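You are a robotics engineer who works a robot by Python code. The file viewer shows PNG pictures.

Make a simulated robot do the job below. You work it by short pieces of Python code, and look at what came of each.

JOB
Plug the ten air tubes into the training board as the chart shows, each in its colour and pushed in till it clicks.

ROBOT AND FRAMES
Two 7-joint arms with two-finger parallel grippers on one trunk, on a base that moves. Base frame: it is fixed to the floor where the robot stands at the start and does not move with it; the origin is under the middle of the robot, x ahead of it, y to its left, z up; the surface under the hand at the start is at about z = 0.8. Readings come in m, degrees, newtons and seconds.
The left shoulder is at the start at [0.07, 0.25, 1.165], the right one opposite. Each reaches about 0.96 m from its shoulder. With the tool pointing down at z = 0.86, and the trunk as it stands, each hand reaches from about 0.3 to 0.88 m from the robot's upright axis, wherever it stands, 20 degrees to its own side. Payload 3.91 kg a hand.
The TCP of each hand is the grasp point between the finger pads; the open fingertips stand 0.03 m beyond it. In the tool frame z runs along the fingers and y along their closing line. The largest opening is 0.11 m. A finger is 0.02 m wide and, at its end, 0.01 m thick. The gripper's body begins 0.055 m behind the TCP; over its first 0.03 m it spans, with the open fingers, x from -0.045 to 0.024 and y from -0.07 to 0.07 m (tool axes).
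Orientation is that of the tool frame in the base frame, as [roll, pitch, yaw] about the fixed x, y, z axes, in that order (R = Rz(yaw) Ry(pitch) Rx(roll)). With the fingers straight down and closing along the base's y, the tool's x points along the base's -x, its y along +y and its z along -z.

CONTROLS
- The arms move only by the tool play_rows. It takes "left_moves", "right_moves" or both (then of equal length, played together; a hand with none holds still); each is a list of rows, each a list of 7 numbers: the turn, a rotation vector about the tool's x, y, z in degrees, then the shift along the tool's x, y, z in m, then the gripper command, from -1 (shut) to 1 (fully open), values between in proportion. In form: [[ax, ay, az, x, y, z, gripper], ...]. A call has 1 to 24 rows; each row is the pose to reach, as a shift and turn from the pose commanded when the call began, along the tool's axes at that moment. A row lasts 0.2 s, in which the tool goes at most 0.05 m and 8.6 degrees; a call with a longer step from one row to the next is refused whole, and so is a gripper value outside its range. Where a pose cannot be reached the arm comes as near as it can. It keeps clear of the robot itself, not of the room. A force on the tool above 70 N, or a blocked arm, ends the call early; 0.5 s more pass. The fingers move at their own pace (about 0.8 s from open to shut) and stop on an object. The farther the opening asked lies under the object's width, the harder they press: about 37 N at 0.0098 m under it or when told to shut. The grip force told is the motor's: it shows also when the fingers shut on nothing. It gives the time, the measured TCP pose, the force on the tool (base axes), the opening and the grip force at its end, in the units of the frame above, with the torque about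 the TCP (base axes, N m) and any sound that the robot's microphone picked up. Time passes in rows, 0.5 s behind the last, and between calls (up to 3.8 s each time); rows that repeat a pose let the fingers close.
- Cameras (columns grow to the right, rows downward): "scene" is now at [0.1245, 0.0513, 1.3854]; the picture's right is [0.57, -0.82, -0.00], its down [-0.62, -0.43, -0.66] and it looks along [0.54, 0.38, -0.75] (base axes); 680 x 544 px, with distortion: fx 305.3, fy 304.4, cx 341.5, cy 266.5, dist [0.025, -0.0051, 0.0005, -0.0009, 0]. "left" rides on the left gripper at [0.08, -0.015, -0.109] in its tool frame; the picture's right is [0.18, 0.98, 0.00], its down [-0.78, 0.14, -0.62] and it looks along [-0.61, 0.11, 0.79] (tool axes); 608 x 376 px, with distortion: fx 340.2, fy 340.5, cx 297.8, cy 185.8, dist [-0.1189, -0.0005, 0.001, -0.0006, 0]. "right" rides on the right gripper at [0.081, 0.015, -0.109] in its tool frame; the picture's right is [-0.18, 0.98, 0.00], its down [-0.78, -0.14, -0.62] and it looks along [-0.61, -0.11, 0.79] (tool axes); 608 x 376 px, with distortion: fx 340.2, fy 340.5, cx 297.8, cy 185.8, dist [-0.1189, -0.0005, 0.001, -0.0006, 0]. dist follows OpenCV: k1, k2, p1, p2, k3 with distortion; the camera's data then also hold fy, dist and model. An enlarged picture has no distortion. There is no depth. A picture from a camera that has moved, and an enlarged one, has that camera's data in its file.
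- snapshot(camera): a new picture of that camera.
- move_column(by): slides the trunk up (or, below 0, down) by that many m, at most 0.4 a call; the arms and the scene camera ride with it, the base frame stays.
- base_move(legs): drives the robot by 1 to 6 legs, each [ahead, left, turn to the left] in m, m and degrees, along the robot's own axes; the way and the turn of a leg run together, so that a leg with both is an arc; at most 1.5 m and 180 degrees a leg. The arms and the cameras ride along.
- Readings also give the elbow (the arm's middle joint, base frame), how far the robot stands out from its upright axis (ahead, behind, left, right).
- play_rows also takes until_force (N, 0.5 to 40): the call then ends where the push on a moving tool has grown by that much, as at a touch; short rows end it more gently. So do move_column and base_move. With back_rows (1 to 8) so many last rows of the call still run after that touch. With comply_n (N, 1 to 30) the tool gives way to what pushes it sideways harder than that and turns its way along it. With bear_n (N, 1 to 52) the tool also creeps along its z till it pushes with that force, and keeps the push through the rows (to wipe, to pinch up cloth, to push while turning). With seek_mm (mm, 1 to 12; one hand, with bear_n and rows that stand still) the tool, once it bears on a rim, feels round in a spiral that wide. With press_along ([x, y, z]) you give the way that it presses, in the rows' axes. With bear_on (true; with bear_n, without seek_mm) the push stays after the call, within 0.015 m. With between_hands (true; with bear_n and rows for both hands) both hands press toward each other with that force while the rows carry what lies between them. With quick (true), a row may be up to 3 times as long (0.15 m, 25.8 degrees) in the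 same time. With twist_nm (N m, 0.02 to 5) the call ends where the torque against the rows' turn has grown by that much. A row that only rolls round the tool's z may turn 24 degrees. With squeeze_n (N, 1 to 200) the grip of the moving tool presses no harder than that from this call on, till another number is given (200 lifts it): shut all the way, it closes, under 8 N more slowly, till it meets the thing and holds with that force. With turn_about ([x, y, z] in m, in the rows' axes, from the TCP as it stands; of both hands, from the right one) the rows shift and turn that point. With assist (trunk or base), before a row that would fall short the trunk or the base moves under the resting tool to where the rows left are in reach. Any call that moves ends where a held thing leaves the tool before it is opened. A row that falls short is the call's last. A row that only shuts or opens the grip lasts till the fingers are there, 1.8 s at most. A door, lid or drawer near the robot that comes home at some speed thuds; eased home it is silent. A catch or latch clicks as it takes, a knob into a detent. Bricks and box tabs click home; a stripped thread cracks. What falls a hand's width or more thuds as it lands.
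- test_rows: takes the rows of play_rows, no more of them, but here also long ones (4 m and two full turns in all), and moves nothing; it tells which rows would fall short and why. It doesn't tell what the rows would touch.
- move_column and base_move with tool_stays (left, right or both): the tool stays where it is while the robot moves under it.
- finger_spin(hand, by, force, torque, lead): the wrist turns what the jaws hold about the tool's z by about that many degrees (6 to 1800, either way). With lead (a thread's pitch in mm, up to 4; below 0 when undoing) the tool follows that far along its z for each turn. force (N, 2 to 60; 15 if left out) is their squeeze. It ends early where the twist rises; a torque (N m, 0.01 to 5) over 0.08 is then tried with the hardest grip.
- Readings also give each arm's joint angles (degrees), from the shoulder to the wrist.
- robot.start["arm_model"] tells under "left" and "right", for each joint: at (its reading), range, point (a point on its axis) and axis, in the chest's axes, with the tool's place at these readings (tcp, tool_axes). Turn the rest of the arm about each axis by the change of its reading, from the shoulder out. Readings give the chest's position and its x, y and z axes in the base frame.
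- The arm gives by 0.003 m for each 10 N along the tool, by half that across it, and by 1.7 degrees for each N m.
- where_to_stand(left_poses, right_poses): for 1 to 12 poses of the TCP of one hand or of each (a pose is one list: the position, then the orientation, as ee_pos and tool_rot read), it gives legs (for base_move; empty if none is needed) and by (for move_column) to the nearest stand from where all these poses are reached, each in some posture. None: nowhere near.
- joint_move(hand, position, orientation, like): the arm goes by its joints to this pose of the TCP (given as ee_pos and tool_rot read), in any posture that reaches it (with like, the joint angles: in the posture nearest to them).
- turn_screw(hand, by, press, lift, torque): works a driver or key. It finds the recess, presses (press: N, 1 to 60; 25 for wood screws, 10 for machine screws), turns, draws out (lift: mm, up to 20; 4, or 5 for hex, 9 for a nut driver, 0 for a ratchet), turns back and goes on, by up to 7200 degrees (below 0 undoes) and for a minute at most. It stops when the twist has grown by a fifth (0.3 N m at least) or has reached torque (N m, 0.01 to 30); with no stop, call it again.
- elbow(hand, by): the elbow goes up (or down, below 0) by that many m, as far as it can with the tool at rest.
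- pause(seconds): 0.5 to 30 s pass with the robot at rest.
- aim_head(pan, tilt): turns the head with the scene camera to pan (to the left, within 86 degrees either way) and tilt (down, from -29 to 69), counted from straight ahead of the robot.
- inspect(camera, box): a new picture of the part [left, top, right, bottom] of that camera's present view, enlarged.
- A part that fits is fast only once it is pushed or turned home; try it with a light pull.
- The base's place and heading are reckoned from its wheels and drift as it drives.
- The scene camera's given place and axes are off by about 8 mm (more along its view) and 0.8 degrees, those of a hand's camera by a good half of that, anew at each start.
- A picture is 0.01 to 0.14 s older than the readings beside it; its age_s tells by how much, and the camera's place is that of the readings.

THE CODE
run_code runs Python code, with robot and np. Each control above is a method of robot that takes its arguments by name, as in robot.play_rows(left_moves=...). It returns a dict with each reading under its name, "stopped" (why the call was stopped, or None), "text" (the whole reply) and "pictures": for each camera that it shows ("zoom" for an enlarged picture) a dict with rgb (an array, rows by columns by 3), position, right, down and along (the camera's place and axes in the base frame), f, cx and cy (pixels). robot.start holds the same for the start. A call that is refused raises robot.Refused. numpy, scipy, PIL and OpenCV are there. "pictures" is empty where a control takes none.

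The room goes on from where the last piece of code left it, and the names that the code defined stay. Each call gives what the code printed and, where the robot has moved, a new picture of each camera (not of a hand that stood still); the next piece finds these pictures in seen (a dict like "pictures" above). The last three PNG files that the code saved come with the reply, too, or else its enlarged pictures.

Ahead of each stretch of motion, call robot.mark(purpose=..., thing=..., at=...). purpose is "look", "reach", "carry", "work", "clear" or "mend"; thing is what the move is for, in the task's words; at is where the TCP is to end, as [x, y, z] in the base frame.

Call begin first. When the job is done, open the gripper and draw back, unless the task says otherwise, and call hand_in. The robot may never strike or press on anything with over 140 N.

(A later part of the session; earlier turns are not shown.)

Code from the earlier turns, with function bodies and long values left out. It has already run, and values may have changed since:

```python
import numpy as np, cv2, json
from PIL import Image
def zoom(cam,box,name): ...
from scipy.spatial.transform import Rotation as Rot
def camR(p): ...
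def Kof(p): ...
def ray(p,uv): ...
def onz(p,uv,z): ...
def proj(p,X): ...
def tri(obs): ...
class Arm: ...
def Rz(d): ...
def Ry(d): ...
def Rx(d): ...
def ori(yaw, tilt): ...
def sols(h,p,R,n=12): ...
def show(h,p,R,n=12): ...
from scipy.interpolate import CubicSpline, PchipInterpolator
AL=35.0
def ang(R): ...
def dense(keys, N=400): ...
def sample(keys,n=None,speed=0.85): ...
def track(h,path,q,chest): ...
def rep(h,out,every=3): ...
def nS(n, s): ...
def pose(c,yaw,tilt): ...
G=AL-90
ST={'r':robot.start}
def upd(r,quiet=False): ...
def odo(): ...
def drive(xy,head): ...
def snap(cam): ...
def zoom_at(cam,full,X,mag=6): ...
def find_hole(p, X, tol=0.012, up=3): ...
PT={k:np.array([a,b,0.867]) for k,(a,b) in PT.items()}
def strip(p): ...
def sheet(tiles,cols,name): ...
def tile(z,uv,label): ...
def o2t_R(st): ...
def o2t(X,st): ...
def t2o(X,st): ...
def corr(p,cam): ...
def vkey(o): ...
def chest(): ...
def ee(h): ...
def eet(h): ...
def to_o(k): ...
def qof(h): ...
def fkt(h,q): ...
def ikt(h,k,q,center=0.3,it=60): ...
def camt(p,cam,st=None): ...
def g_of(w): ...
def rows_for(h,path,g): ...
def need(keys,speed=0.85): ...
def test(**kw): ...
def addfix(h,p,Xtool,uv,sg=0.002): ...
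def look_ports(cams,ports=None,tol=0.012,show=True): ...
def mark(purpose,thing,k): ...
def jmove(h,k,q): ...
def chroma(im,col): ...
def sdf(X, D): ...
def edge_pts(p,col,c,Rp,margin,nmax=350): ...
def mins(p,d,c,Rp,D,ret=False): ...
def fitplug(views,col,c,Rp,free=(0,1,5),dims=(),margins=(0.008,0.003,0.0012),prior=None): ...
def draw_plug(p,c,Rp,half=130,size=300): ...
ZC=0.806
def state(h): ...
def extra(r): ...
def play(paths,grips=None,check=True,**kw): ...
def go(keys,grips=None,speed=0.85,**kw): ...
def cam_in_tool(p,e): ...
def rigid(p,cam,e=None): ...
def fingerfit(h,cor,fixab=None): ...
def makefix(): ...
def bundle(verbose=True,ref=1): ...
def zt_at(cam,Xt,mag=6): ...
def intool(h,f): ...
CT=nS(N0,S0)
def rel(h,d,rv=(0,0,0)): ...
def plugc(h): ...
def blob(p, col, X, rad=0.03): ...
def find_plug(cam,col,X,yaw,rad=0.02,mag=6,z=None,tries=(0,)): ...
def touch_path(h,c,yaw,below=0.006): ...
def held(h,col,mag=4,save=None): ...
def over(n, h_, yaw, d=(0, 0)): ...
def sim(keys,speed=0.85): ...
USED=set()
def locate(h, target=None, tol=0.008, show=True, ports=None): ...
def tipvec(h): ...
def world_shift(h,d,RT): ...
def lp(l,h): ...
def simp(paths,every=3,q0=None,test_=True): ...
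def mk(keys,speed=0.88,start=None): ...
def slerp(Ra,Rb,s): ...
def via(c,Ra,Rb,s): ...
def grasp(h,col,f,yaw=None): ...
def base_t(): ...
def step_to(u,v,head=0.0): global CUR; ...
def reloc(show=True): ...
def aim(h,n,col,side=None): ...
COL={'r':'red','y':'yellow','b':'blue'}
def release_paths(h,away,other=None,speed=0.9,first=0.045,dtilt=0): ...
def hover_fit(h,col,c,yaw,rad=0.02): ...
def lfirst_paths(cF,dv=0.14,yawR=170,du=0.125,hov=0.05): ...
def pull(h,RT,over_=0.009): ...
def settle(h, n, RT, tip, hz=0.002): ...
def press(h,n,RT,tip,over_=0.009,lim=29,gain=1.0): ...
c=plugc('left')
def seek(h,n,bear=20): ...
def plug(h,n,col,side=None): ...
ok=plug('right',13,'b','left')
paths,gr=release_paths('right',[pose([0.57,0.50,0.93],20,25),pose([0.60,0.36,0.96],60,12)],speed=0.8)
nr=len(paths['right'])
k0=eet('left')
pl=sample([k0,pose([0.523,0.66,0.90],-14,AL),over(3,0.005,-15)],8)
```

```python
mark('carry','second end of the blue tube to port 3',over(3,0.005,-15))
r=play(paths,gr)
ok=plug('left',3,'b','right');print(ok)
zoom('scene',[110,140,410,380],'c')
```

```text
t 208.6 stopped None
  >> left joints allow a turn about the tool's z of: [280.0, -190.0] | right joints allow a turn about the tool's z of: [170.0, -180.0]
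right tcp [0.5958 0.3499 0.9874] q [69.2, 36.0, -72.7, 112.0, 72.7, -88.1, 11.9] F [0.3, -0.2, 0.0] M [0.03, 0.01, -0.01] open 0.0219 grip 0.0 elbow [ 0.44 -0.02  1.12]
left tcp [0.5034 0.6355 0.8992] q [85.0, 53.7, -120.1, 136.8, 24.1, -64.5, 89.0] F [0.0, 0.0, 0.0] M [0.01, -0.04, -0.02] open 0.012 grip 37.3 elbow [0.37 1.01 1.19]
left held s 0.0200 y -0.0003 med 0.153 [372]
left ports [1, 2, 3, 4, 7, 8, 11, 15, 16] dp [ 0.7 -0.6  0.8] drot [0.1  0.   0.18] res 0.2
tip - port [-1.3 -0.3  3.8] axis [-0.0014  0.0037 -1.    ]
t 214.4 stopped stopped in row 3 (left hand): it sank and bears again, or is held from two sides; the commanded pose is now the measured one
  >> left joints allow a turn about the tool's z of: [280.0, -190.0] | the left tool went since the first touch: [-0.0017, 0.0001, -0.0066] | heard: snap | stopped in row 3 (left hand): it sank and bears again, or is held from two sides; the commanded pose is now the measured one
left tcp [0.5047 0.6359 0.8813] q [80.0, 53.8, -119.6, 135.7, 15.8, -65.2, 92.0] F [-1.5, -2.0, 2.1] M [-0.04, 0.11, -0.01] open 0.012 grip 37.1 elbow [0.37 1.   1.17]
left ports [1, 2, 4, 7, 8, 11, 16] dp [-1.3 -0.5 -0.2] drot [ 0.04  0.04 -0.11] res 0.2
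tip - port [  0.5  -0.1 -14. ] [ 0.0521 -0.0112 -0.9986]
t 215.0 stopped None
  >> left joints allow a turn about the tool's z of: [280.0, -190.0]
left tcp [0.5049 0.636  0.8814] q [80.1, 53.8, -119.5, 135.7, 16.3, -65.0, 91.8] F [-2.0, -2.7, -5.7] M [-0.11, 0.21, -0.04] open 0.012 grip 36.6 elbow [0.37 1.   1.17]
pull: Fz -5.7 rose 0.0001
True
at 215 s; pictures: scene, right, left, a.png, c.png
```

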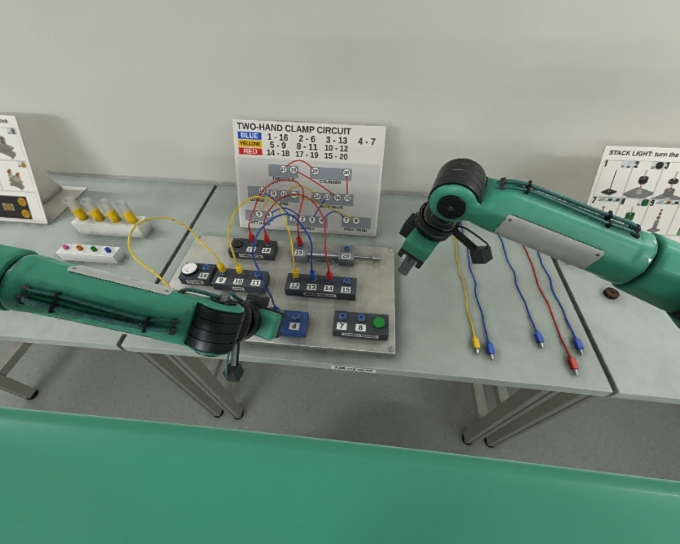

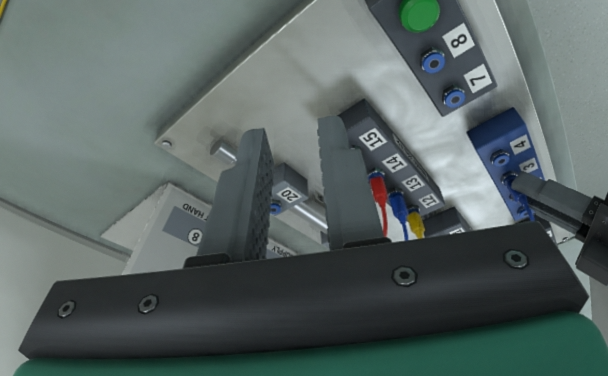

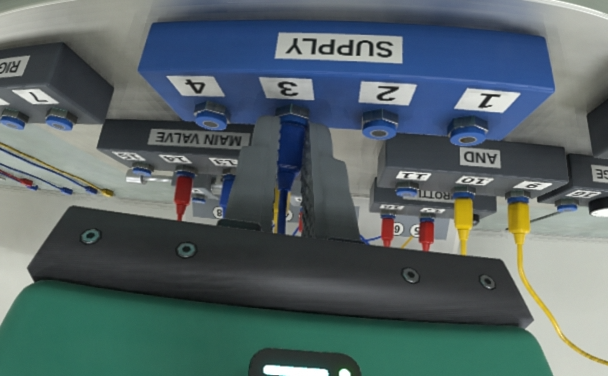

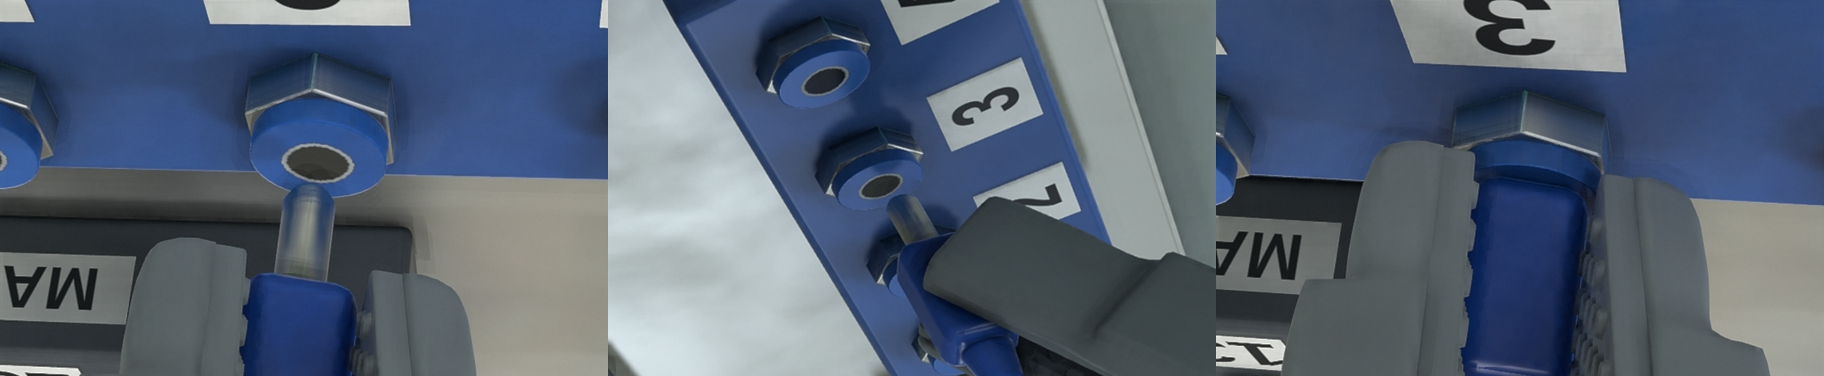

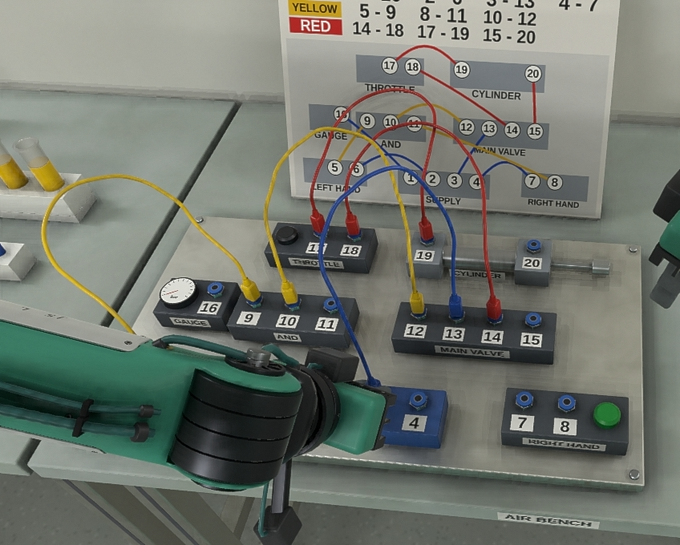

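```python
paths,gr=release_paths('left',[pose([0.445,0.62,0.93],-8,10),pose([0.44,0.48,0.95],0,-18)],{'right':[pose([0.80,0.265,0.97],150,-14)]},dtilt=8)
qs=simp(paths,every=2)
mark('clear','blue tube in ports 3 and 13',paths['left'][-1])
r=play(paths,gr)
mark('reach','near plug of the third yellow tube',pose([0.516,0.183,ZC],0,G))
step_to(0.125,0.29)
fN,pN=find_plug('scene','y',[0.516,0.183],180,rad=0.015);fF,pF=find_plug('scene','y',[0.987,0.181],0,rad=0.02)
zoom('scene',[30,110,330,350],'a')
```

```text
0 | l c[0.52 0.63 0.86] m  9(j4) el[0.37 1.01 1.17] wr[0.39 0.66 1.03] | r c[0.6  0.36 0.96] m 26(j6) el[ 0.44 -0.03  1.11] wr[0.57 0.31 1.17] d0.30 w0.42
 2 | l c[0.5  0.64 0.89] m  4(j4) el[0.36 1.01 1.2 ] wr[0.38 0.67 1.07] | r c[0.62 0.35 0.96] m 26(j6) el[ 0.45 -0.02  1.12] wr[0.6  0.31 1.18] d0.33 w0.43
 4 | l c[0.47 0.64 0.91] m  1(j4) el[0.37 1.01 1.22] wr[0.38 0.66 1.11] | r c[0.65 0.33 0.96] m 24(j6) el[ 0.46 -0.01  1.14] wr[0.63 0.31 1.18] d0.36 w0.43
 6 | l c[0.45 0.63 0.92] m  1(j4) el[0.39 0.99 1.24] wr[0.39 0.64 1.13] | r c[0.68 0.32 0.96] m 24(j6) el[ 0.46 -0.01  1.15] wr[0.66 0.31 1.18] d0.39 w0.43
 8 | l c[0.44 0.61 0.93] m  5(j4) el[0.41 0.97 1.25] wr[0.42 0.62 1.15] | r c[0.71 0.31 0.97] m 23(j6) el[0.47 0.   1.16] wr[0.69 0.3  1.18] d0.40 w0.41
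10 | l c[0.44 0.58 0.94] m 11(j4) el[0.44 0.94 1.25] wr[0.44 0.58 1.16] | r c[0.74 0.29 0.97] m 24(j6) el[0.48 0.01 1.17] wr[0.71 0.3  1.18] d0.41 w0.39
12 | l c[0.44 0.53 0.95] m 18(j4) el[0.47 0.89 1.25] wr[0.47 0.53 1.16] | r c[0.77 0.28 0.97] m 25(j6) el[0.48 0.02 1.18] wr[0.73 0.3  1.18] d0.41 w0.35
14 | l c[0.44 0.49 0.95] m 26(j4) el[0.49 0.85 1.24] wr[0.5  0.49 1.16] | r c[0.8  0.27 0.97] m 28(j6) el[0.49 0.03 1.19] wr[0.75 0.29 1.18] d0.42 w0.32
15 | l c[0.44 0.48 0.95] m 27(j4) el[0.5  0.84 1.24] wr[0.5  0.48 1.16] | r c[0.8  0.26 0.97] m 28(j6) el[0.49 0.03 1.19] wr[0.76 0.29 1.18] d0.42 w0.32
n 16 {'left': [92.0, 25.0, -103.0, 117.0, 104.0, -78.0, 88.0], 'right': [84.0, 26.0, -86.0, 73.0, 70.0, -86.0, -103.0]}
every row is in reach
t 218.8 stopped None
  >> left joints allow a turn about the tool's z of: [260.0, -120.0] | right joints allow a turn about the tool's z of: [330.0, -70.0]
left tcp [0.443  0.4767 0.9777] q [91.9, 24.1, -103.0, 117.1, 103.7, -78.1, 89.4] F [0.5, 0.3, -0.3] M [-0.01, -0.04, 0.02] open 0.0219 grip 0.0 elbow [0.49 0.84 1.24]
right tcp [0.7979 0.2648 0.9964] q [83.0, 26.9, -85.1, 74.3, 69.6, -86.7, -102.3] F [-0.1, 0.3, -0.4] M [0.01, 0.01, 0.01] open 0.0219 grip 0.1 elbow [0.49 0.03 1.19]
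t 220.9 stopped None
reloc [1, 2, 4, 6, 7, 8, 11, 15, 16, 20] drift mm [-0.4  0.2] deg 0.02 res mm 0.1 base (array([0.1267, 0.2933]), np.float64(0.24566570928190012))
scene y [0.5173 0.1795 0.806 ] yaw -179.1 med 0.183 [219]
scene y [0.9842 0.182  0.806 ] yaw -0.3 med 0.202 [124]
at 221 s; pictures: scene, right, left, a.png
```

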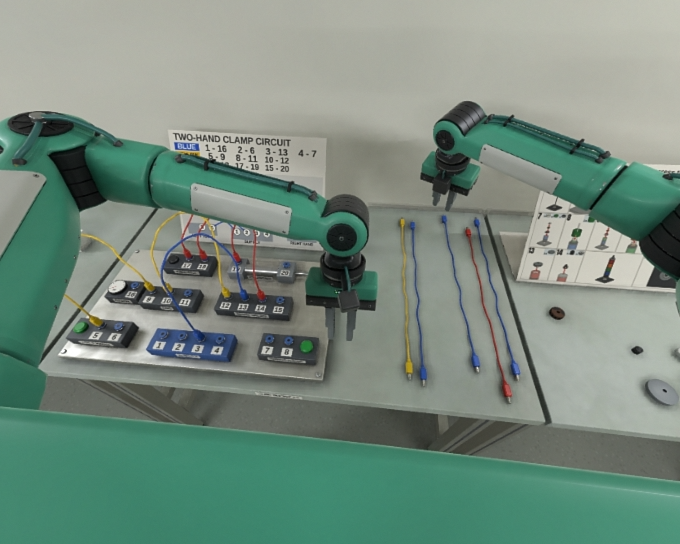

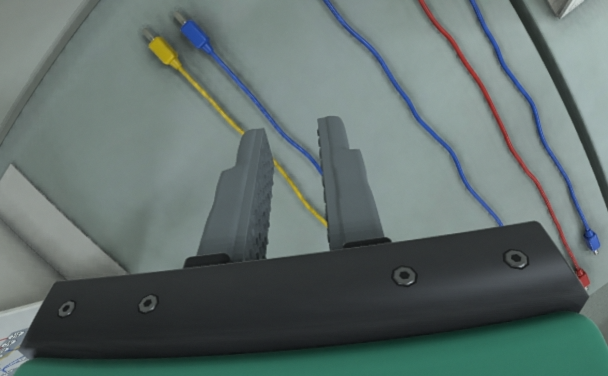

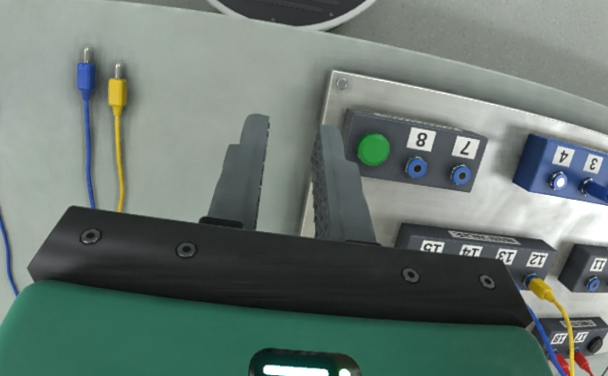

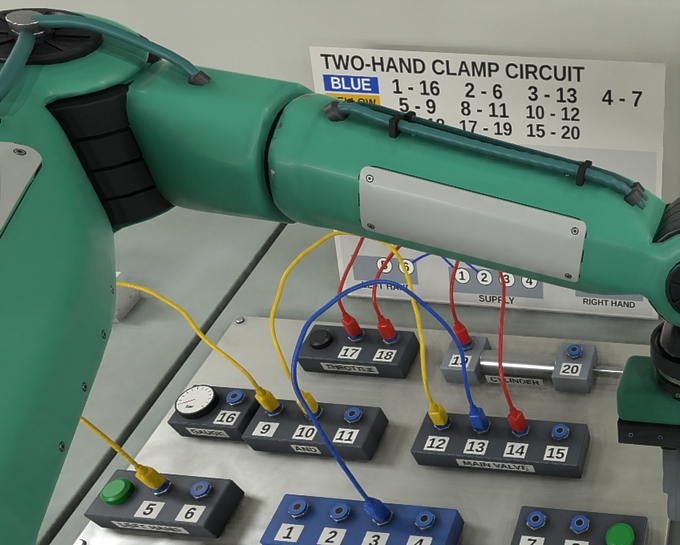

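```python
cN,cF=fN['c'],fF['c']
hovN=pose(cN+[0,0.001,0.028],fN['yaw']+180,G)
paths=mk({'left':[pose(cN+[0,0.04,0.09],0,G+8),hovN]},speed=0.75)
qs=simp(paths)
r=play(paths)
fN=hover_fit('left','y',cN,180,rad=0.012)
if fN['med']<0.2 and np.linalg.norm(fN['c']-cN)<0.006:
    fN['c'][1]+=0.001
    print(grasp('left','y',fN))
paths=lfirst_paths(cF,dv=0.135,du=0.13);qs=simp(paths)
```

```text
0 | l c[0.51 0.32 0.95] m 30(j4) el[0.57 0.68 1.23] wr[0.58 0.32 1.16]
 3 | l c[0.52 0.26 0.93] m 30(j6) el[0.58 0.61 1.18] wr[0.64 0.26 1.1 ]
 6 | l c[0.52 0.2  0.86] m 23(j6) el[0.57 0.53 1.11] wr[0.69 0.2  1.  ]
 8 | l c[0.52 0.18 0.83] m 21(j2) el[0.56 0.51 1.09] wr[0.69 0.18 0.96]
n 9 {'left': [69.0, -2.0, -102.0, 65.0, 127.0, -93.0, 65.0]}
every row is in reach
t 223.7 stopped None
  >> left joints allow a turn about the tool's z of: [240.0, -120.0]
left tcp [0.538  0.1812 0.8562] q [69.5, -1.4, -101.6, 66.8, 126.1, -92.5, 66.1] F [-0.2, 0.6, 0.2] M [0.02, 0.0, 0.01] open 0.0219 grip 0.0 elbow [0.57 0.51 1.09]
left y [0.5164 0.1801 0.806 ] yaw -179.5 med 0.137 [579]
in tool: n -0.0501 y -0.0009 s 0.0218 axis tilt n 0.2 y 0.5 med 0.137 [579]
t 226.3 stopped stopped in row 9 (left hand): the force on the tool changed by as much as was asked; the commanded pose now lies on the row's line, as far along as the tool got
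  >> left joints allow a turn about the tool's z of: [240.0, -120.0] | stopped in row 9 (left hand): the force on the tool changed by as much as was asked; the commanded pose now lies on the row's line, as far along as the tool got
left tcp [0.5348 0.1816 0.8258] q [66.7, -2.7, -102.5, 63.2, 124.1, -92.6, 63.4] F [0.3, 0.1, -0.1] M [0.02, 0.02, 0.0] open 0.0219 grip 0.2 elbow [0.56 0.51 1.07]
left y [0.5161 0.1808 0.8065] yaw -179.6 med 0.078 [354]
in tool: n -0.0193 y -0.0007 s 0.0187 axis tilt n -0.0 y 0.1 med 0.078 [354]
t 227.0 stopped None
  >> left joints allow a turn about the tool's z of: [240.0, -120.0]
left tcp [0.5354 0.1816 0.8259] q [66.8, -2.7, -102.5, 63.1, 124.2, -92.7, 63.5] F [-0.7, 1.0, -0.2] M [-0.02, 0.01, 0.0] open 0.0116 grip 37.2 elbow [0.56 0.51 1.07]
left held s 0.0192 y 0.0001 med 0.069 [341]
True
 0 | l c[0.52 0.18 0.82] m 21(j2) el[0.57 0.51 1.08] wr[0.69 0.18 0.96] | r c[0.87 0.11 0.97] m 28(j6) el[ 0.56 -0.12  1.18] wr[0.83 0.14 1.18] d0.39 w0.27
 3 | l c[0.54 0.2  0.87] m 26(j2) el[0.59 0.55 1.15] wr[0.65 0.19 1.06] | r c[0.87 0.11 0.97] m 28(j6) el[ 0.56 -0.12  1.18] wr[0.83 0.14 1.18] d0.36 w0.23
 6 | l c[0.57 0.22 0.89] m 30(j2) el[0.59 0.57 1.21] wr[0.61 0.22 1.1 ] | r c[0.87 0.11 0.97] m 28(j6) el[ 0.56 -0.12  1.18] wr[0.83 0.14 1.18] d0.33 w0.24
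 9 | l c[0.6  0.25 0.9 ] m 35(j4) el[0.59 0.61 1.24] wr[0.57 0.26 1.12] | r c[0.88 0.12 0.96] m 32(j6) el[ 0.56 -0.12  1.18] wr[0.81 0.15 1.17] d0.32 w0.27
12 | l c[0.63 0.29 0.91] m 25(j4) el[0.57 0.67 1.25] wr[0.54 0.33 1.11] | r c[0.92 0.14 0.93] m 43(j6) el[ 0.56 -0.1   1.17] wr[0.8  0.18 1.11] d0.33 w0.30
15 | l c[0.65 0.32 0.92] m 20(j4) el[0.55 0.72 1.24] wr[0.53 0.38 1.09] | r c[0.96 0.17 0.88] m 40(j2) el[ 0.57 -0.06  1.13] wr[0.8  0.2  1.02] d0.35 w0.33
17 | l c[0.65 0.32 0.92] m 20(j4) el[0.55 0.72 1.24] wr[0.53 0.38 1.09] | r c[0.98 0.18 0.86] m 37(j2) el[ 0.57 -0.04  1.11] wr[0.81 0.21 0.98] d0.37 w0.34
n 18 {'left': [93.0, 29.0, -118.0, 123.0, 39.0, -58.0, 85.0], 'right': [73.0, 14.0, -100.0, 61.0, 21.0, -55.0, -90.0]}
every row is in reach
at 227 s; pictures: scene, left, b.png, a.png
```

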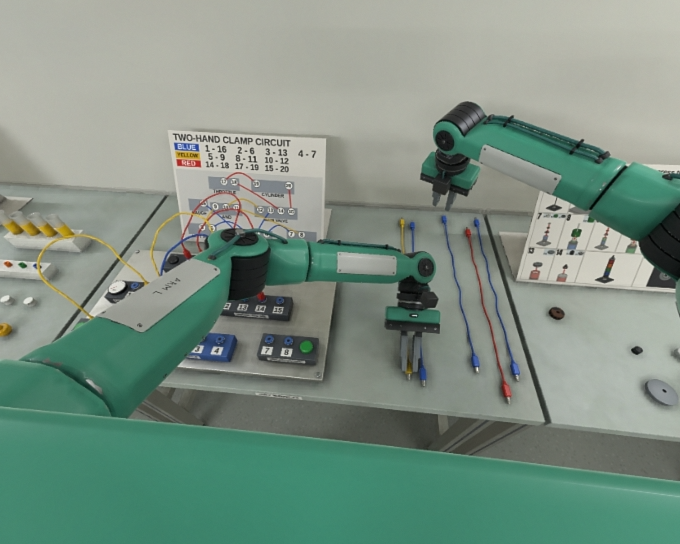

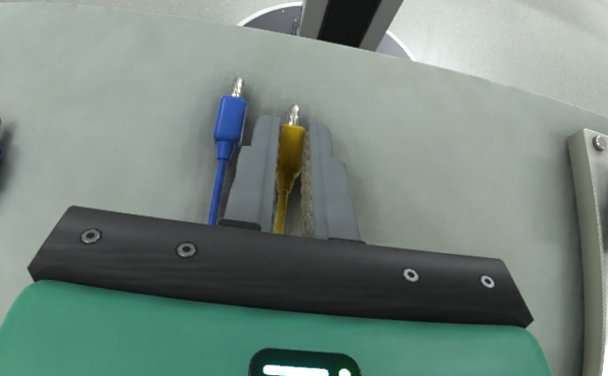

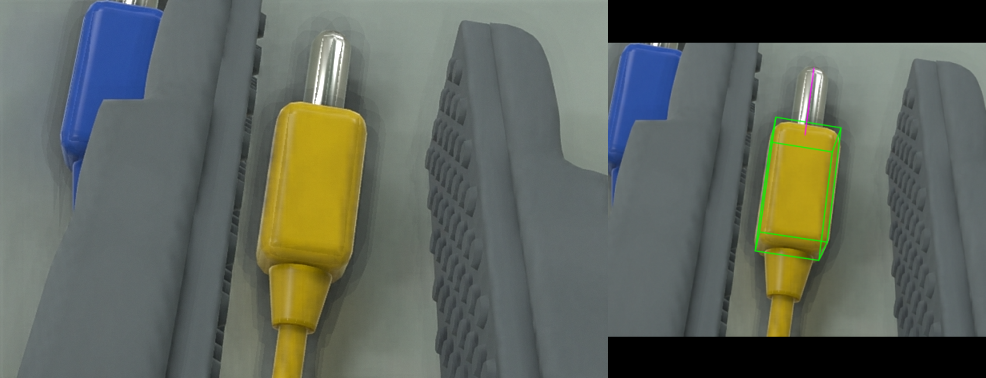

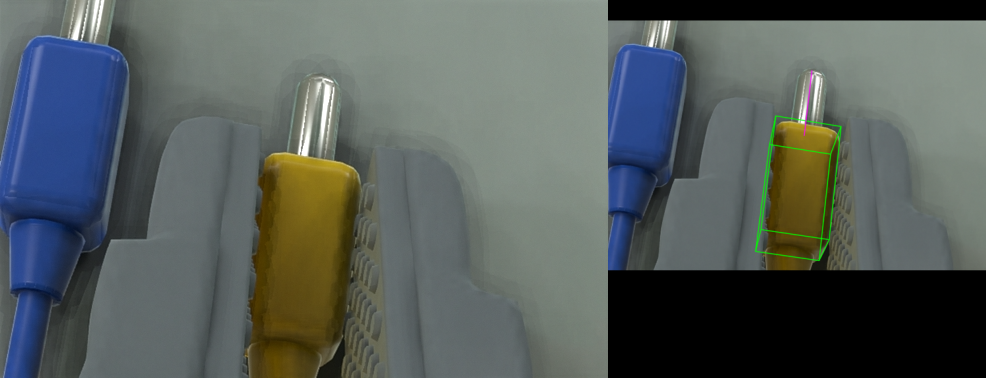

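```python
mark('reach','far plug of the third yellow tube',pose(cF,175,G))
r=play(paths)
fF=hover_fit('right','y',cF,-10,rad=0.03)
if fF['med']<0.2 and np.linalg.norm(fF['c']-cF)<0.015 and abs(fF['yaw']+10)<10:
    fF['c'][1]+=0.0008
    print(grasp('right','y',fF))
```

```text
t 231.7 stopped None
  >> left joints allow a turn about the tool's z of: [290.0, -180.0] | right joints allow a turn about the tool's z of: [300.0, -110.0]
left tcp [0.6287 0.3269 0.9353] q [93.2, 28.7, -117.3, 123.9, 38.7, -58.5, 85.3] F [0.1, -0.1, -0.1] M [-0.08, 0.01, 0.03] open 0.0116 grip 36.9 elbow [0.55 0.72 1.24]
right tcp [0.9617 0.1856 0.8751] q [73.1, 15.2, -99.1, 62.8, 20.6, -55.3, -89.4] F [-0.5, 0.0, 0.6] M [0.01, -0.01, 0.01] open 0.0219 grip 0.0 elbow [ 0.56 -0.04  1.11]
right y [0.9852 0.1826 0.806 ] yaw -4.4 med 0.136 [549]
in tool: n -0.0691 y -0.0012 s 0.0236 axis tilt n 0.0 y -5.8 med 0.136 [549]
t 235.4 stopped stopped in row 13 (right hand): the force on the tool changed by as much as was asked; the commanded pose now lies on the row's line, as far along as the tool got
  >> right joints allow a turn about the tool's z of: [280.0, -110.0] | stopped in row 13 (right hand): the force on the tool changed by as much as was asked; the commanded pose now lies on the row's line, as far along as the tool got
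right tcp [0.9654 0.1865 0.8244] q [69.4, 14.1, -100.4, 57.1, 16.8, -45.5, -90.1] F [-0.1, 0.3, 1.2] M [0.0, 0.01, -0.03] open 0.0216 grip 0.1 elbow [ 0.56 -0.04  1.09]
right y [0.9859 0.1838 0.8051] yaw -3.7 med 0.103 [361]
in tool: n -0.0193 y 0.0012 s 0.0205 axis tilt n -0.1 y -0.4 med 0.103 [361]
t 236.3 stopped None
  >> right joints allow a turn about the tool's z of: [280.0, -110.0]
right tcp [0.9667 0.1833 0.8256] q [69.4, 14.2, -100.4, 56.8, 17.0, -45.3, -90.3] F [-1.0, 0.1, 0.6] M [0.03, -0.01, -0.03] open 0.0119 grip 36.7 elbow [ 0.56 -0.04  1.09]
right held s 0.0199 y 0.0001 med 0.072 [319]
True
at 236 s; pictures: scene, right, left, b.png, a.png
```

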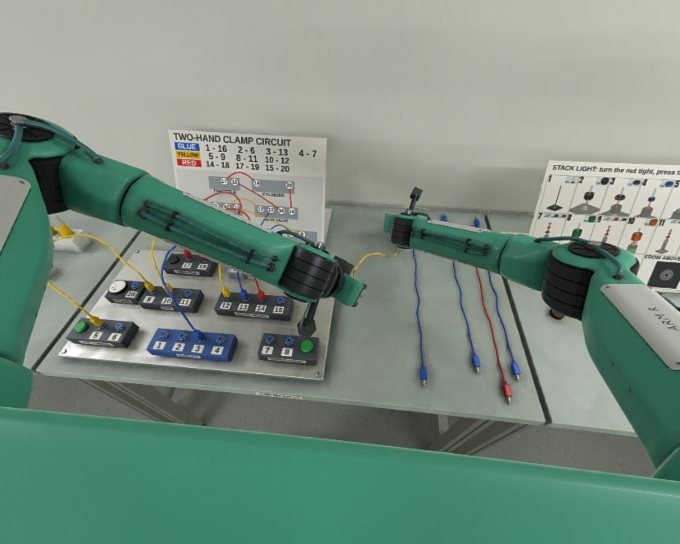

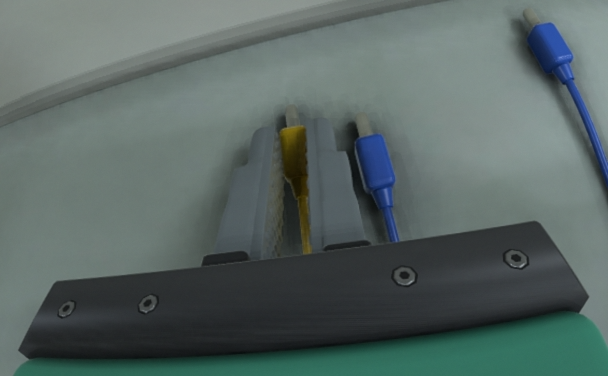

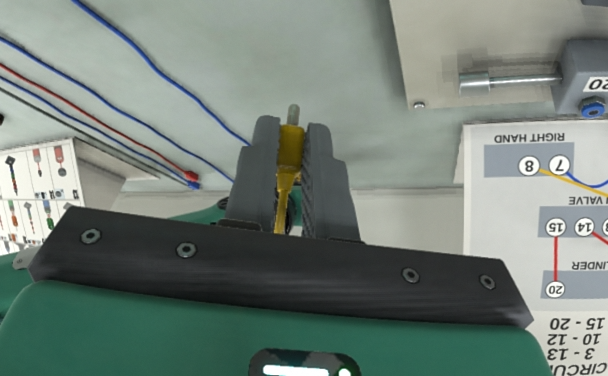

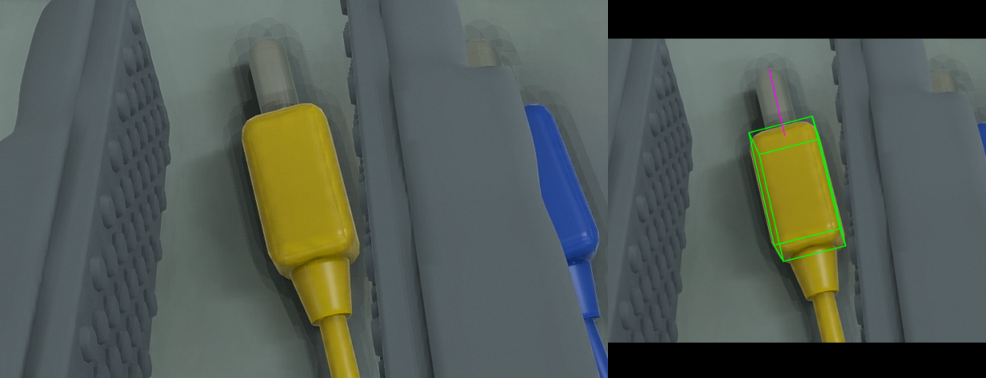

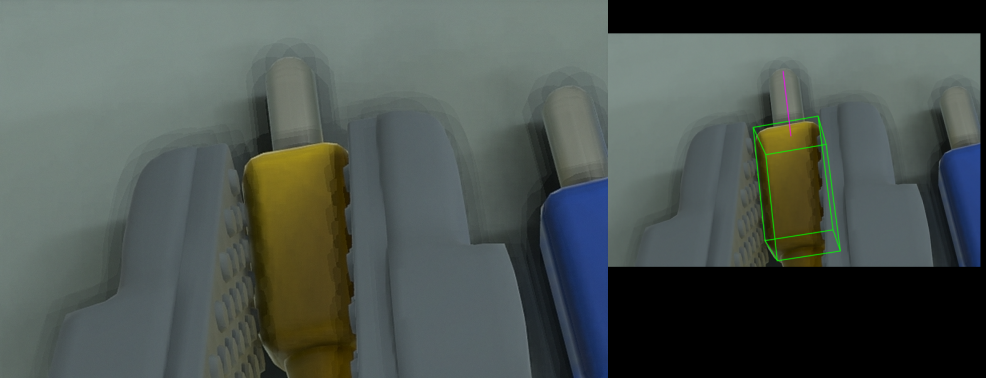

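```python
c=plugc('right')
keys={'right':[pose(c+[-0.025,0.003,0.055],174,G+8),pose([0.80,0.21,1.0],125,-3),pose([0.62,0.30,1.05],70,22),pose([0.545,0.40,1.03],45,32),pose([0.53,0.45,0.96],38,AL)],
      'left':[pose([0.645,0.345,0.97],-28,32),pose([0.61,0.43,1.095],-20,20),pose([0.575,0.61,1.125],-15,18),pose([0.562,0.735,1.07],-15,30),pose([0.585,0.725,0.93],-14,AL)]}
def timed(keys,ns):
    # both hands pass their i-th keys together
    out={}
    for h,k in keys.items():
        k=[eet(h)]+list(k);t=np.r_[0,np.cumsum(ns)].astype(float);n=int(t[-1])
        w=np.ones(n);w[0]=0.6;w[-1]=0.4;w[-2]=0.8;s=np.cumsum(w)/w.sum()*t[-1]
        cs=np.array([a+b@CT for a,b in k]);q=Rot.from_matrix(np.array([b for a,b in k])).as_quat()
        for i in range(1,len(q)):
            if q[i]@q[i-1]<0:q[i]*=-1
        cc=PchipInterpolator(t,cs)(s);RR=Rot.from_quat(PchipInterpolator(t,q)(s)).as_matrix()
        out[h]=[(a-b@CT,b) for a,b in zip(cc,RR)]
        pp=[k[0]]+out[h];print(h,'max step',max(np.linalg.norm(a[0]-b[0]) for a,b in zip(pp,pp[1:])).round(3),max(ang(a[1].T@b[1]) for a,b in zip(pp,pp[1:])).round(1))
    return out
paths=timed(keys,[3,9,9,5,4])
qs=simp(paths,every=2)
```

```text
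right max step 0.031 9.4
left max step 0.041 3.4
 0 | r c[0.98 0.18 0.82] m 37(j2) el[ 0.56 -0.04  1.09] wr[0.81 0.2  0.95] | l c[0.65 0.32 0.93] m 19(j4) el[0.55 0.73 1.25] wr[0.54 0.39 1.1 ] d0.38 w0.37
 2 | r c[0.96 0.18 0.86] m 40(j2) el[ 0.57 -0.06  1.12] wr[0.81 0.2  1.01] | l c[0.65 0.34 0.97] m 17(j4) el[0.53 0.74 1.28] wr[0.54 0.4  1.15] d0.37 w0.36
 4 | r c[0.94 0.19 0.89] m 41(j2) el[ 0.57 -0.07  1.15] wr[0.8  0.21 1.06] | l c[0.64 0.36 1.  ] m 16(j4) el[0.52 0.76 1.31] wr[0.54 0.41 1.19] d0.36 w0.35
 6 | r c[0.9  0.19 0.93] m 39(j6) el[ 0.57 -0.07  1.17] wr[0.81 0.22 1.12] | l c[0.63 0.38 1.03] m 15(j4) el[0.5  0.77 1.34] wr[0.54 0.42 1.23] d0.34 w0.35
 8 | r c[0.86 0.2  0.96] m 27(j6) el[ 0.58 -0.07  1.18] wr[0.81 0.22 1.17] | l c[0.62 0.4  1.07] m 14(j4) el[0.48 0.78 1.36] wr[0.54 0.43 1.26] d0.32 w0.35
10 | r c[0.82 0.21 0.99] m 19(j6) el[ 0.58 -0.07  1.18] wr[0.8  0.22 1.21] | l c[0.61 0.42 1.09] m 14(j4) el[0.46 0.8  1.37] wr[0.54 0.45 1.29] d0.31 w0.36
12 | r c[0.78 0.22 1.01] m 16(j6) el[ 0.57 -0.09  1.18] wr[0.78 0.21 1.23] | l c[0.61 0.45 1.1 ] m 12(j4) el[0.44 0.82 1.37] wr[0.53 0.47 1.3 ] d0.30 w0.37
14 | r c[0.74 0.23 1.03] m 16(j6) el[ 0.56 -0.11  1.17] wr[0.75 0.21 1.24] | l c[0.6  0.48 1.11] m 11(j4) el[0.41 0.85 1.36] wr[0.53 0.51 1.31] d0.30 w0.38
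16 | r c[0.69 0.25 1.04] m 20(j6) el[ 0.55 -0.12  1.15] wr[0.7  0.2  1.25] | l c[0.59 0.53 1.12] m  9(j4) el[0.37 0.88 1.34] wr[0.52 0.55 1.32] d0.30 w0.39
18 | r c[0.65 0.28 1.05] m 24(j6) el[ 0.54 -0.13  1.14] wr[0.64 0.21 1.25] | l c[0.58 0.57 1.12] m  9(j4) el[0.32 0.91 1.32] wr[0.51 0.59 1.33] d0.31 w0.41
20 | r c[0.61 0.31 1.05] m 24(j4) el[ 0.54 -0.12  1.13] wr[0.58 0.22 1.25] | l c[0.57 0.62 1.12] m 10(j4) el[0.28 0.93 1.29] wr[0.5  0.64 1.33] d0.33 w0.43
22 | r c[0.57 0.35 1.04] m 18(j4) el[ 0.56 -0.08  1.11] wr[0.51 0.26 1.23] | l c[0.57 0.69 1.11] m 10(j4) el[0.2  0.94 1.23] wr[0.48 0.71 1.31] d0.34 w0.45
24 | r c[0.55 0.39 1.03] m 17(j4) el[ 0.57 -0.03  1.1 ] wr[0.47 0.31 1.22] | l c[0.56 0.73 1.08] m 11(j4) el[0.14 0.93 1.18] wr[0.46 0.76 1.26] d0.34 w0.46
26 | r c[0.54 0.42 1.01] m 19(j4) el[0.56 0.01 1.08] wr[0.44 0.34 1.19] | l c[0.57 0.73 1.02] m 10(j4) el[0.12 0.93 1.17] wr[0.45 0.76 1.21] d0.31 w0.42
28 | r c[0.53 0.45 0.97] m 20(j6) el[0.56 0.03 1.06] wr[0.43 0.37 1.15] | l c[0.58 0.73 0.95] m 12(j3) el[0.14 0.93 1.18] wr[0.46 0.76 1.12] d0.29 w0.39
29 | r c[0.53 0.45 0.96] m 21(j6) el[0.55 0.03 1.05] wr[0.43 0.37 1.14] | l c[0.58 0.72 0.93] m  8(j3) el[0.15 0.94 1.19] wr[0.46 0.76 1.11] d0.28 w0.39
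n 30 {'right': [64.0, 4.0, -87.0, 121.0, 34.0, -93.0, 70.0], 'left': [118.0, 100.0, -138.0, 130.0, 58.0, -45.0, 27.0]}
at 236 s; pictures: none, as the robot has not moved
```

```python
def both(keys,speed=0.9,nmax=24):
    # hands pass their i-th keys together; even pace, eased ends
    ks={h:[eet(h)]+list(k) for h,k in keys.items()};m=len(next(iter(ks.values())))
    d=[max(max(np.linalg.norm(k[i+1][0]-k[i][0])/0.05,ang(k[i][1].T@k[i+1][1])/8.6,0.05) for k in ks.values()) for i in range(m-1)]
    t=np.r_[0,np.cumsum(d)];tt=np.linspace(0,t[-1],1500);D={};st=np.zeros(1499)
    for h,k in ks.items():
        cs=np.array([a+b@CT for a,b in k]);q=Rot.from_matrix(np.array([b for a,b in k])).as_quat()
        for i in range(1,len(q)):
            if q[i]@q[i-1]<0:q[i]*=-1
        RR=Rot.from_quat(PchipInterpolator(t,q)(tt));pp=PchipInterpolator(t,cs)(tt)-RR.apply(CT);D[h]=(pp,RR)
        st=np.maximum(st,np.maximum(np.linalg.norm(np.diff(pp,axis=0),axis=1)/0.05,np.degrees((RR[:-1].inv()*RR[1:]).magnitude())/8.6))
    c=np.r_[0,np.cumsum(st+1e-9)];n=max(4,int(np.ceil(c[-1]/speed+1.5)))
    if n>nmax and c[-1]/(nmax-1.5)<0.985: n=nmax
    w=np.ones(n);w[0]=0.5;w[-1]=0.3;w[-2]=0.7;s=np.cumsum(w)/w.sum()*c[-1]
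    idx=np.clip(np.searchsorted(c,s-1e-9),0,1499);idx[-1]=1499
    return {h:[(pp[i],RR[i].as_matrix()) for i in idx] for h,(pp,RR) in D.items()}
paths=both({h:k[:4] for h,k in keys.items()})
qs=simp(paths,every=4)
mark('carry','third yellow tube to ports 11 and 8',over(11,0.005,-12))
r=play(paths)
zoom('scene',[20,80,370,360],'a')
```

```text
0 | r c[0.98 0.18 0.83] m 38(j2) el[ 0.56 -0.04  1.1 ] wr[0.81 0.2  0.96] | l c[0.65 0.33 0.94] m 19(j4) el[0.55 0.73 1.26] wr[0.54 0.39 1.11] d0.38 w0.37
 4 | r c[0.9  0.19 0.93] m 40(j6) el[ 0.57 -0.07  1.17] wr[0.8  0.22 1.13] | l c[0.64 0.38 1.04] m 15(j4) el[0.5  0.77 1.34] wr[0.55 0.42 1.23] d0.34 w0.35
 8 | r c[0.83 0.2  0.98] m 22(j6) el[ 0.58 -0.07  1.18] wr[0.81 0.22 1.2 ] | l c[0.62 0.41 1.08] m 14(j4) el[0.47 0.79 1.37] wr[0.54 0.44 1.28] d0.32 w0.36
12 | r c[0.74 0.23 1.02] m 16(j6) el[ 0.56 -0.1   1.17] wr[0.75 0.21 1.24] | l c[0.6  0.48 1.11] m 11(j4) el[0.41 0.85 1.36] wr[0.53 0.5  1.31] d0.30 w0.38
16 | r c[0.65 0.28 1.05] m 25(j6) el[ 0.54 -0.13  1.14] wr[0.64 0.21 1.25] | l c[0.58 0.57 1.12] m  9(j4) el[0.32 0.91 1.32] wr[0.51 0.59 1.33] d0.31 w0.41
20 | r c[0.56 0.37 1.04] m 18(j4) el[ 0.56 -0.06  1.11] wr[0.5  0.28 1.23] | l c[0.57 0.7  1.09] m  9(j4) el[0.18 0.94 1.21] wr[0.47 0.72 1.28] d0.33 w0.45
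22 | r c[0.55 0.4  1.03] m 17(j4) el[ 0.57 -0.02  1.1 ] wr[0.46 0.32 1.21] | l c[0.56 0.74 1.07] m 10(j4) el[0.13 0.93 1.18] wr[0.45 0.76 1.26] d0.34 w0.45
n 23 {'right': [70.0, 12.0, -77.0, 126.0, 50.0, -94.0, 60.0], 'left': [126.0, 104.0, -116.0, 133.0, 82.0, -73.0, 16.0]}
every row is in reach
t 241.9 stopped None
  >> left joints allow a turn about the tool's z of: [190.0, -150.0] | right joints allow a turn about the tool's z of: [140.0, -300.0]
right tcp [0.5329 0.3894 1.0516] q [69.9, 11.7, -76.6, 126.9, 49.8, -94.0, 60.1] F [0.8, 0.9, -0.9] M [0.02, -0.02, 0.0] open 0.0119 grip 36.9 elbow [ 0.57 -0.02  1.1 ]
left tcp [0.5453 0.7386 1.0898] q [124.7, 104.2, -114.9, 134.1, 81.7, -73.1, 16.9] F [-0.1, 0.8, 0.6] M [0.0, 0.0, 0.03] open 0.0116 grip 36.9 elbow [0.13 0.94 1.18]
at 242 s; pictures: scene, right, left, a.png
```

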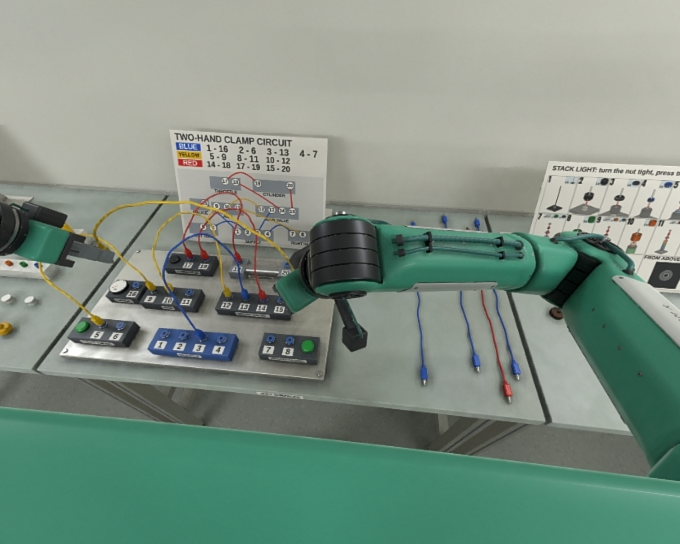

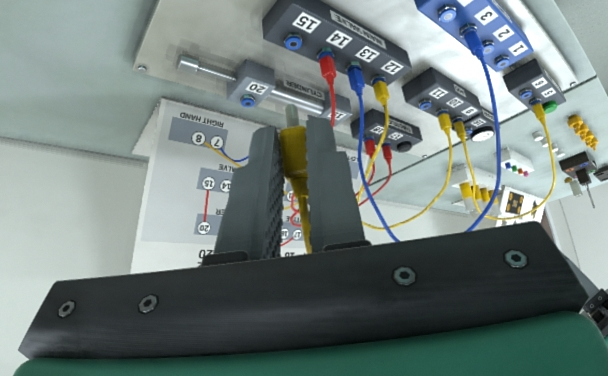

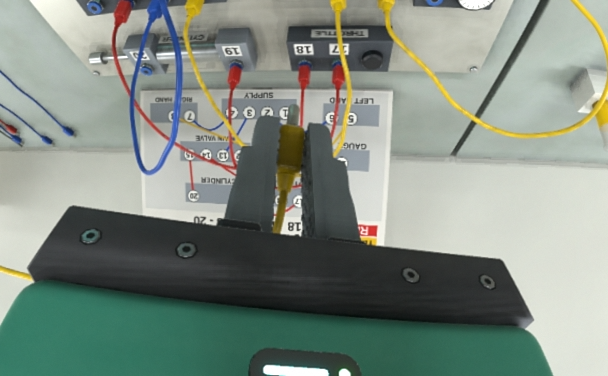

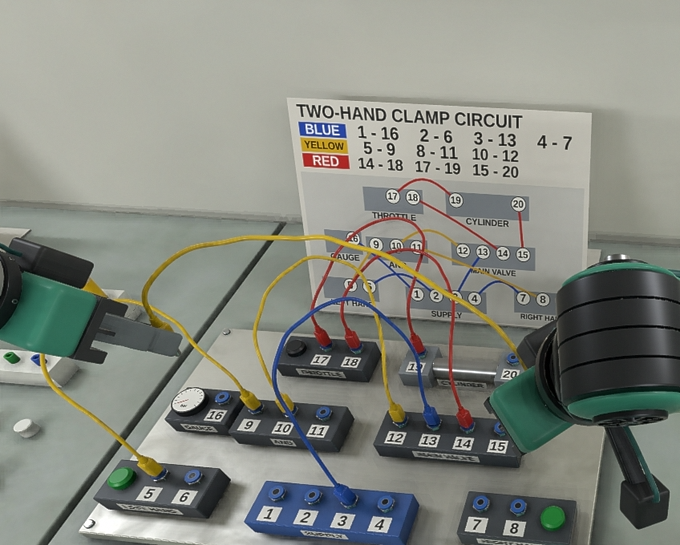

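```python
paths=both({'left':[pose([0.575,0.728,0.95],-14,AL),pose([0.612,0.713,0.905],-12,AL),over(11,0.006,-12)],'right':[pose([0.532,0.44,0.985],40,AL),pose([0.53,0.455,0.96],37,AL),pose([0.53,0.458,0.95],36,AL)]},speed=0.5)
qs=simp(paths)
r=play(paths)
ok=plug('left',11,'y','scene');print(ok)
zoom('scene',[60,150,340,374],'c')
```

```text
0 | l c[0.56 0.73 1.06] m 10(j4) el[0.13 0.93 1.18] wr[0.45 0.76 1.24] | r c[0.54 0.41 1.03] m 17(j4) el[ 0.57 -0.01  1.1 ] wr[0.46 0.32 1.21] d0.33 w0.44
 3 | l c[0.57 0.73 0.99] m 10(j4) el[0.12 0.93 1.17] wr[0.45 0.76 1.17] | r c[0.54 0.43 1.  ] m 19(j4) el[0.56 0.01 1.08] wr[0.44 0.34 1.18] d0.31 w0.42
 6 | l c[0.59 0.72 0.93] m  8(j3) el[0.16 0.94 1.2 ] wr[0.46 0.75 1.1 ] | r c[0.53 0.45 0.97] m 21(j6) el[0.56 0.03 1.06] wr[0.43 0.37 1.15] d0.28 w0.39
 9 | l c[0.63 0.71 0.89] m  2(j3) el[0.25 0.94 1.24] wr[0.5  0.74 1.06] | r c[0.53 0.46 0.95] m 21(j6) el[0.55 0.04 1.05] wr[0.43 0.38 1.13] d0.28 w0.37
10 | l c[0.63 0.71 0.88] m  2(j3) el[0.26 0.94 1.24] wr[0.51 0.73 1.06] | r c[0.53 0.46 0.95] m 21(j6) el[0.55 0.04 1.05] wr[0.43 0.38 1.13] d0.28 w0.37
n 11 {'left': [112.0, 82.0, -145.0, 122.0, 43.0, -34.0, 53.0], 'right': [63.0, 3.0, -88.0, 119.0, 32.0, -94.0, 72.0]}
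every row is in reach
t 244.6 stopped None
  >> left joints allow a turn about the tool's z of: [220.0, -120.0] | right joints allow a turn about the tool's z of: [120.0, -220.0]
left tcp [0.6163 0.7117 0.9034] q [94.4, 84.8, -124.5, 122.8, 44.7, -36.9, 48.1] F [-0.3, -0.3, -0.5] M [-0.01, 0.02, 0.01] open 0.0116 grip 37.3 elbow [0.24 0.94 1.22]
right tcp [0.5134 0.4464 0.9694] q [62.5, 3.0, -87.8, 119.7, 31.8, -94.2, 72.0] F [0.3, -0.3, -0.8] M [0.0, 0.01, 0.0] open 0.0119 grip 37.3 elbow [0.55 0.04 1.05]
left held s 0.0191 y 0.0001 med 0.069 [357]
left ports [11, 16, 20] dp [-1.1  0.6 -1.1] drot [ 0.09  0.09 -0.02] res 0.4
tip - port [-0.2  0.6  7.1] axis [-0.0021 -0.0012 -1.    ]
t 249.6 stopped stopped in row 3 (left hand): it sank and bears again, or is held from two sides; the commanded pose is now the measured one
  >> left joints allow a turn about the tool's z of: [230.0, -120.0] | the left tool went since the first touch: [-0.0018, 0.0001, -0.0071] | heard: snap | stopped in row 3 (left hand): it sank and bears again, or is held from two sides; the commanded pose is now the measured one
left tcp [0.6135 0.711  0.8821] q [89.5, 84.2, -124.2, 121.7, 34.2, -32.1, 55.9] F [-3.0, -0.6, 4.0] M [-0.01, 0.08, -0.01] open 0.0116 grip 36.4 elbow [0.25 0.94 1.22]
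left ports [16] dp [-2.   0.5 -0.2] drot [-0.01  0.    0.04] res 0.0
tip - port [ -1.7  -0.8 -12.4] [ 0.0488 -0.0137 -0.9987]
t 250.3 stopped None
  >> left joints allow a turn about the tool's z of: [230.0, -120.0]
left tcp [0.6138 0.7109 0.8823] q [89.7, 84.2, -124.1, 121.9, 35.3, -32.7, 55.2] F [-3.0, -0.5, -7.1] M [-0.04, 0.27, -0.05] open 0.0116 grip 37.0 elbow [0.25 0.94 1.22]
pull: Fz -7.1 rose 0.0002
True
at 250 s; pictures: scene, right, left, a.png, c.png
```

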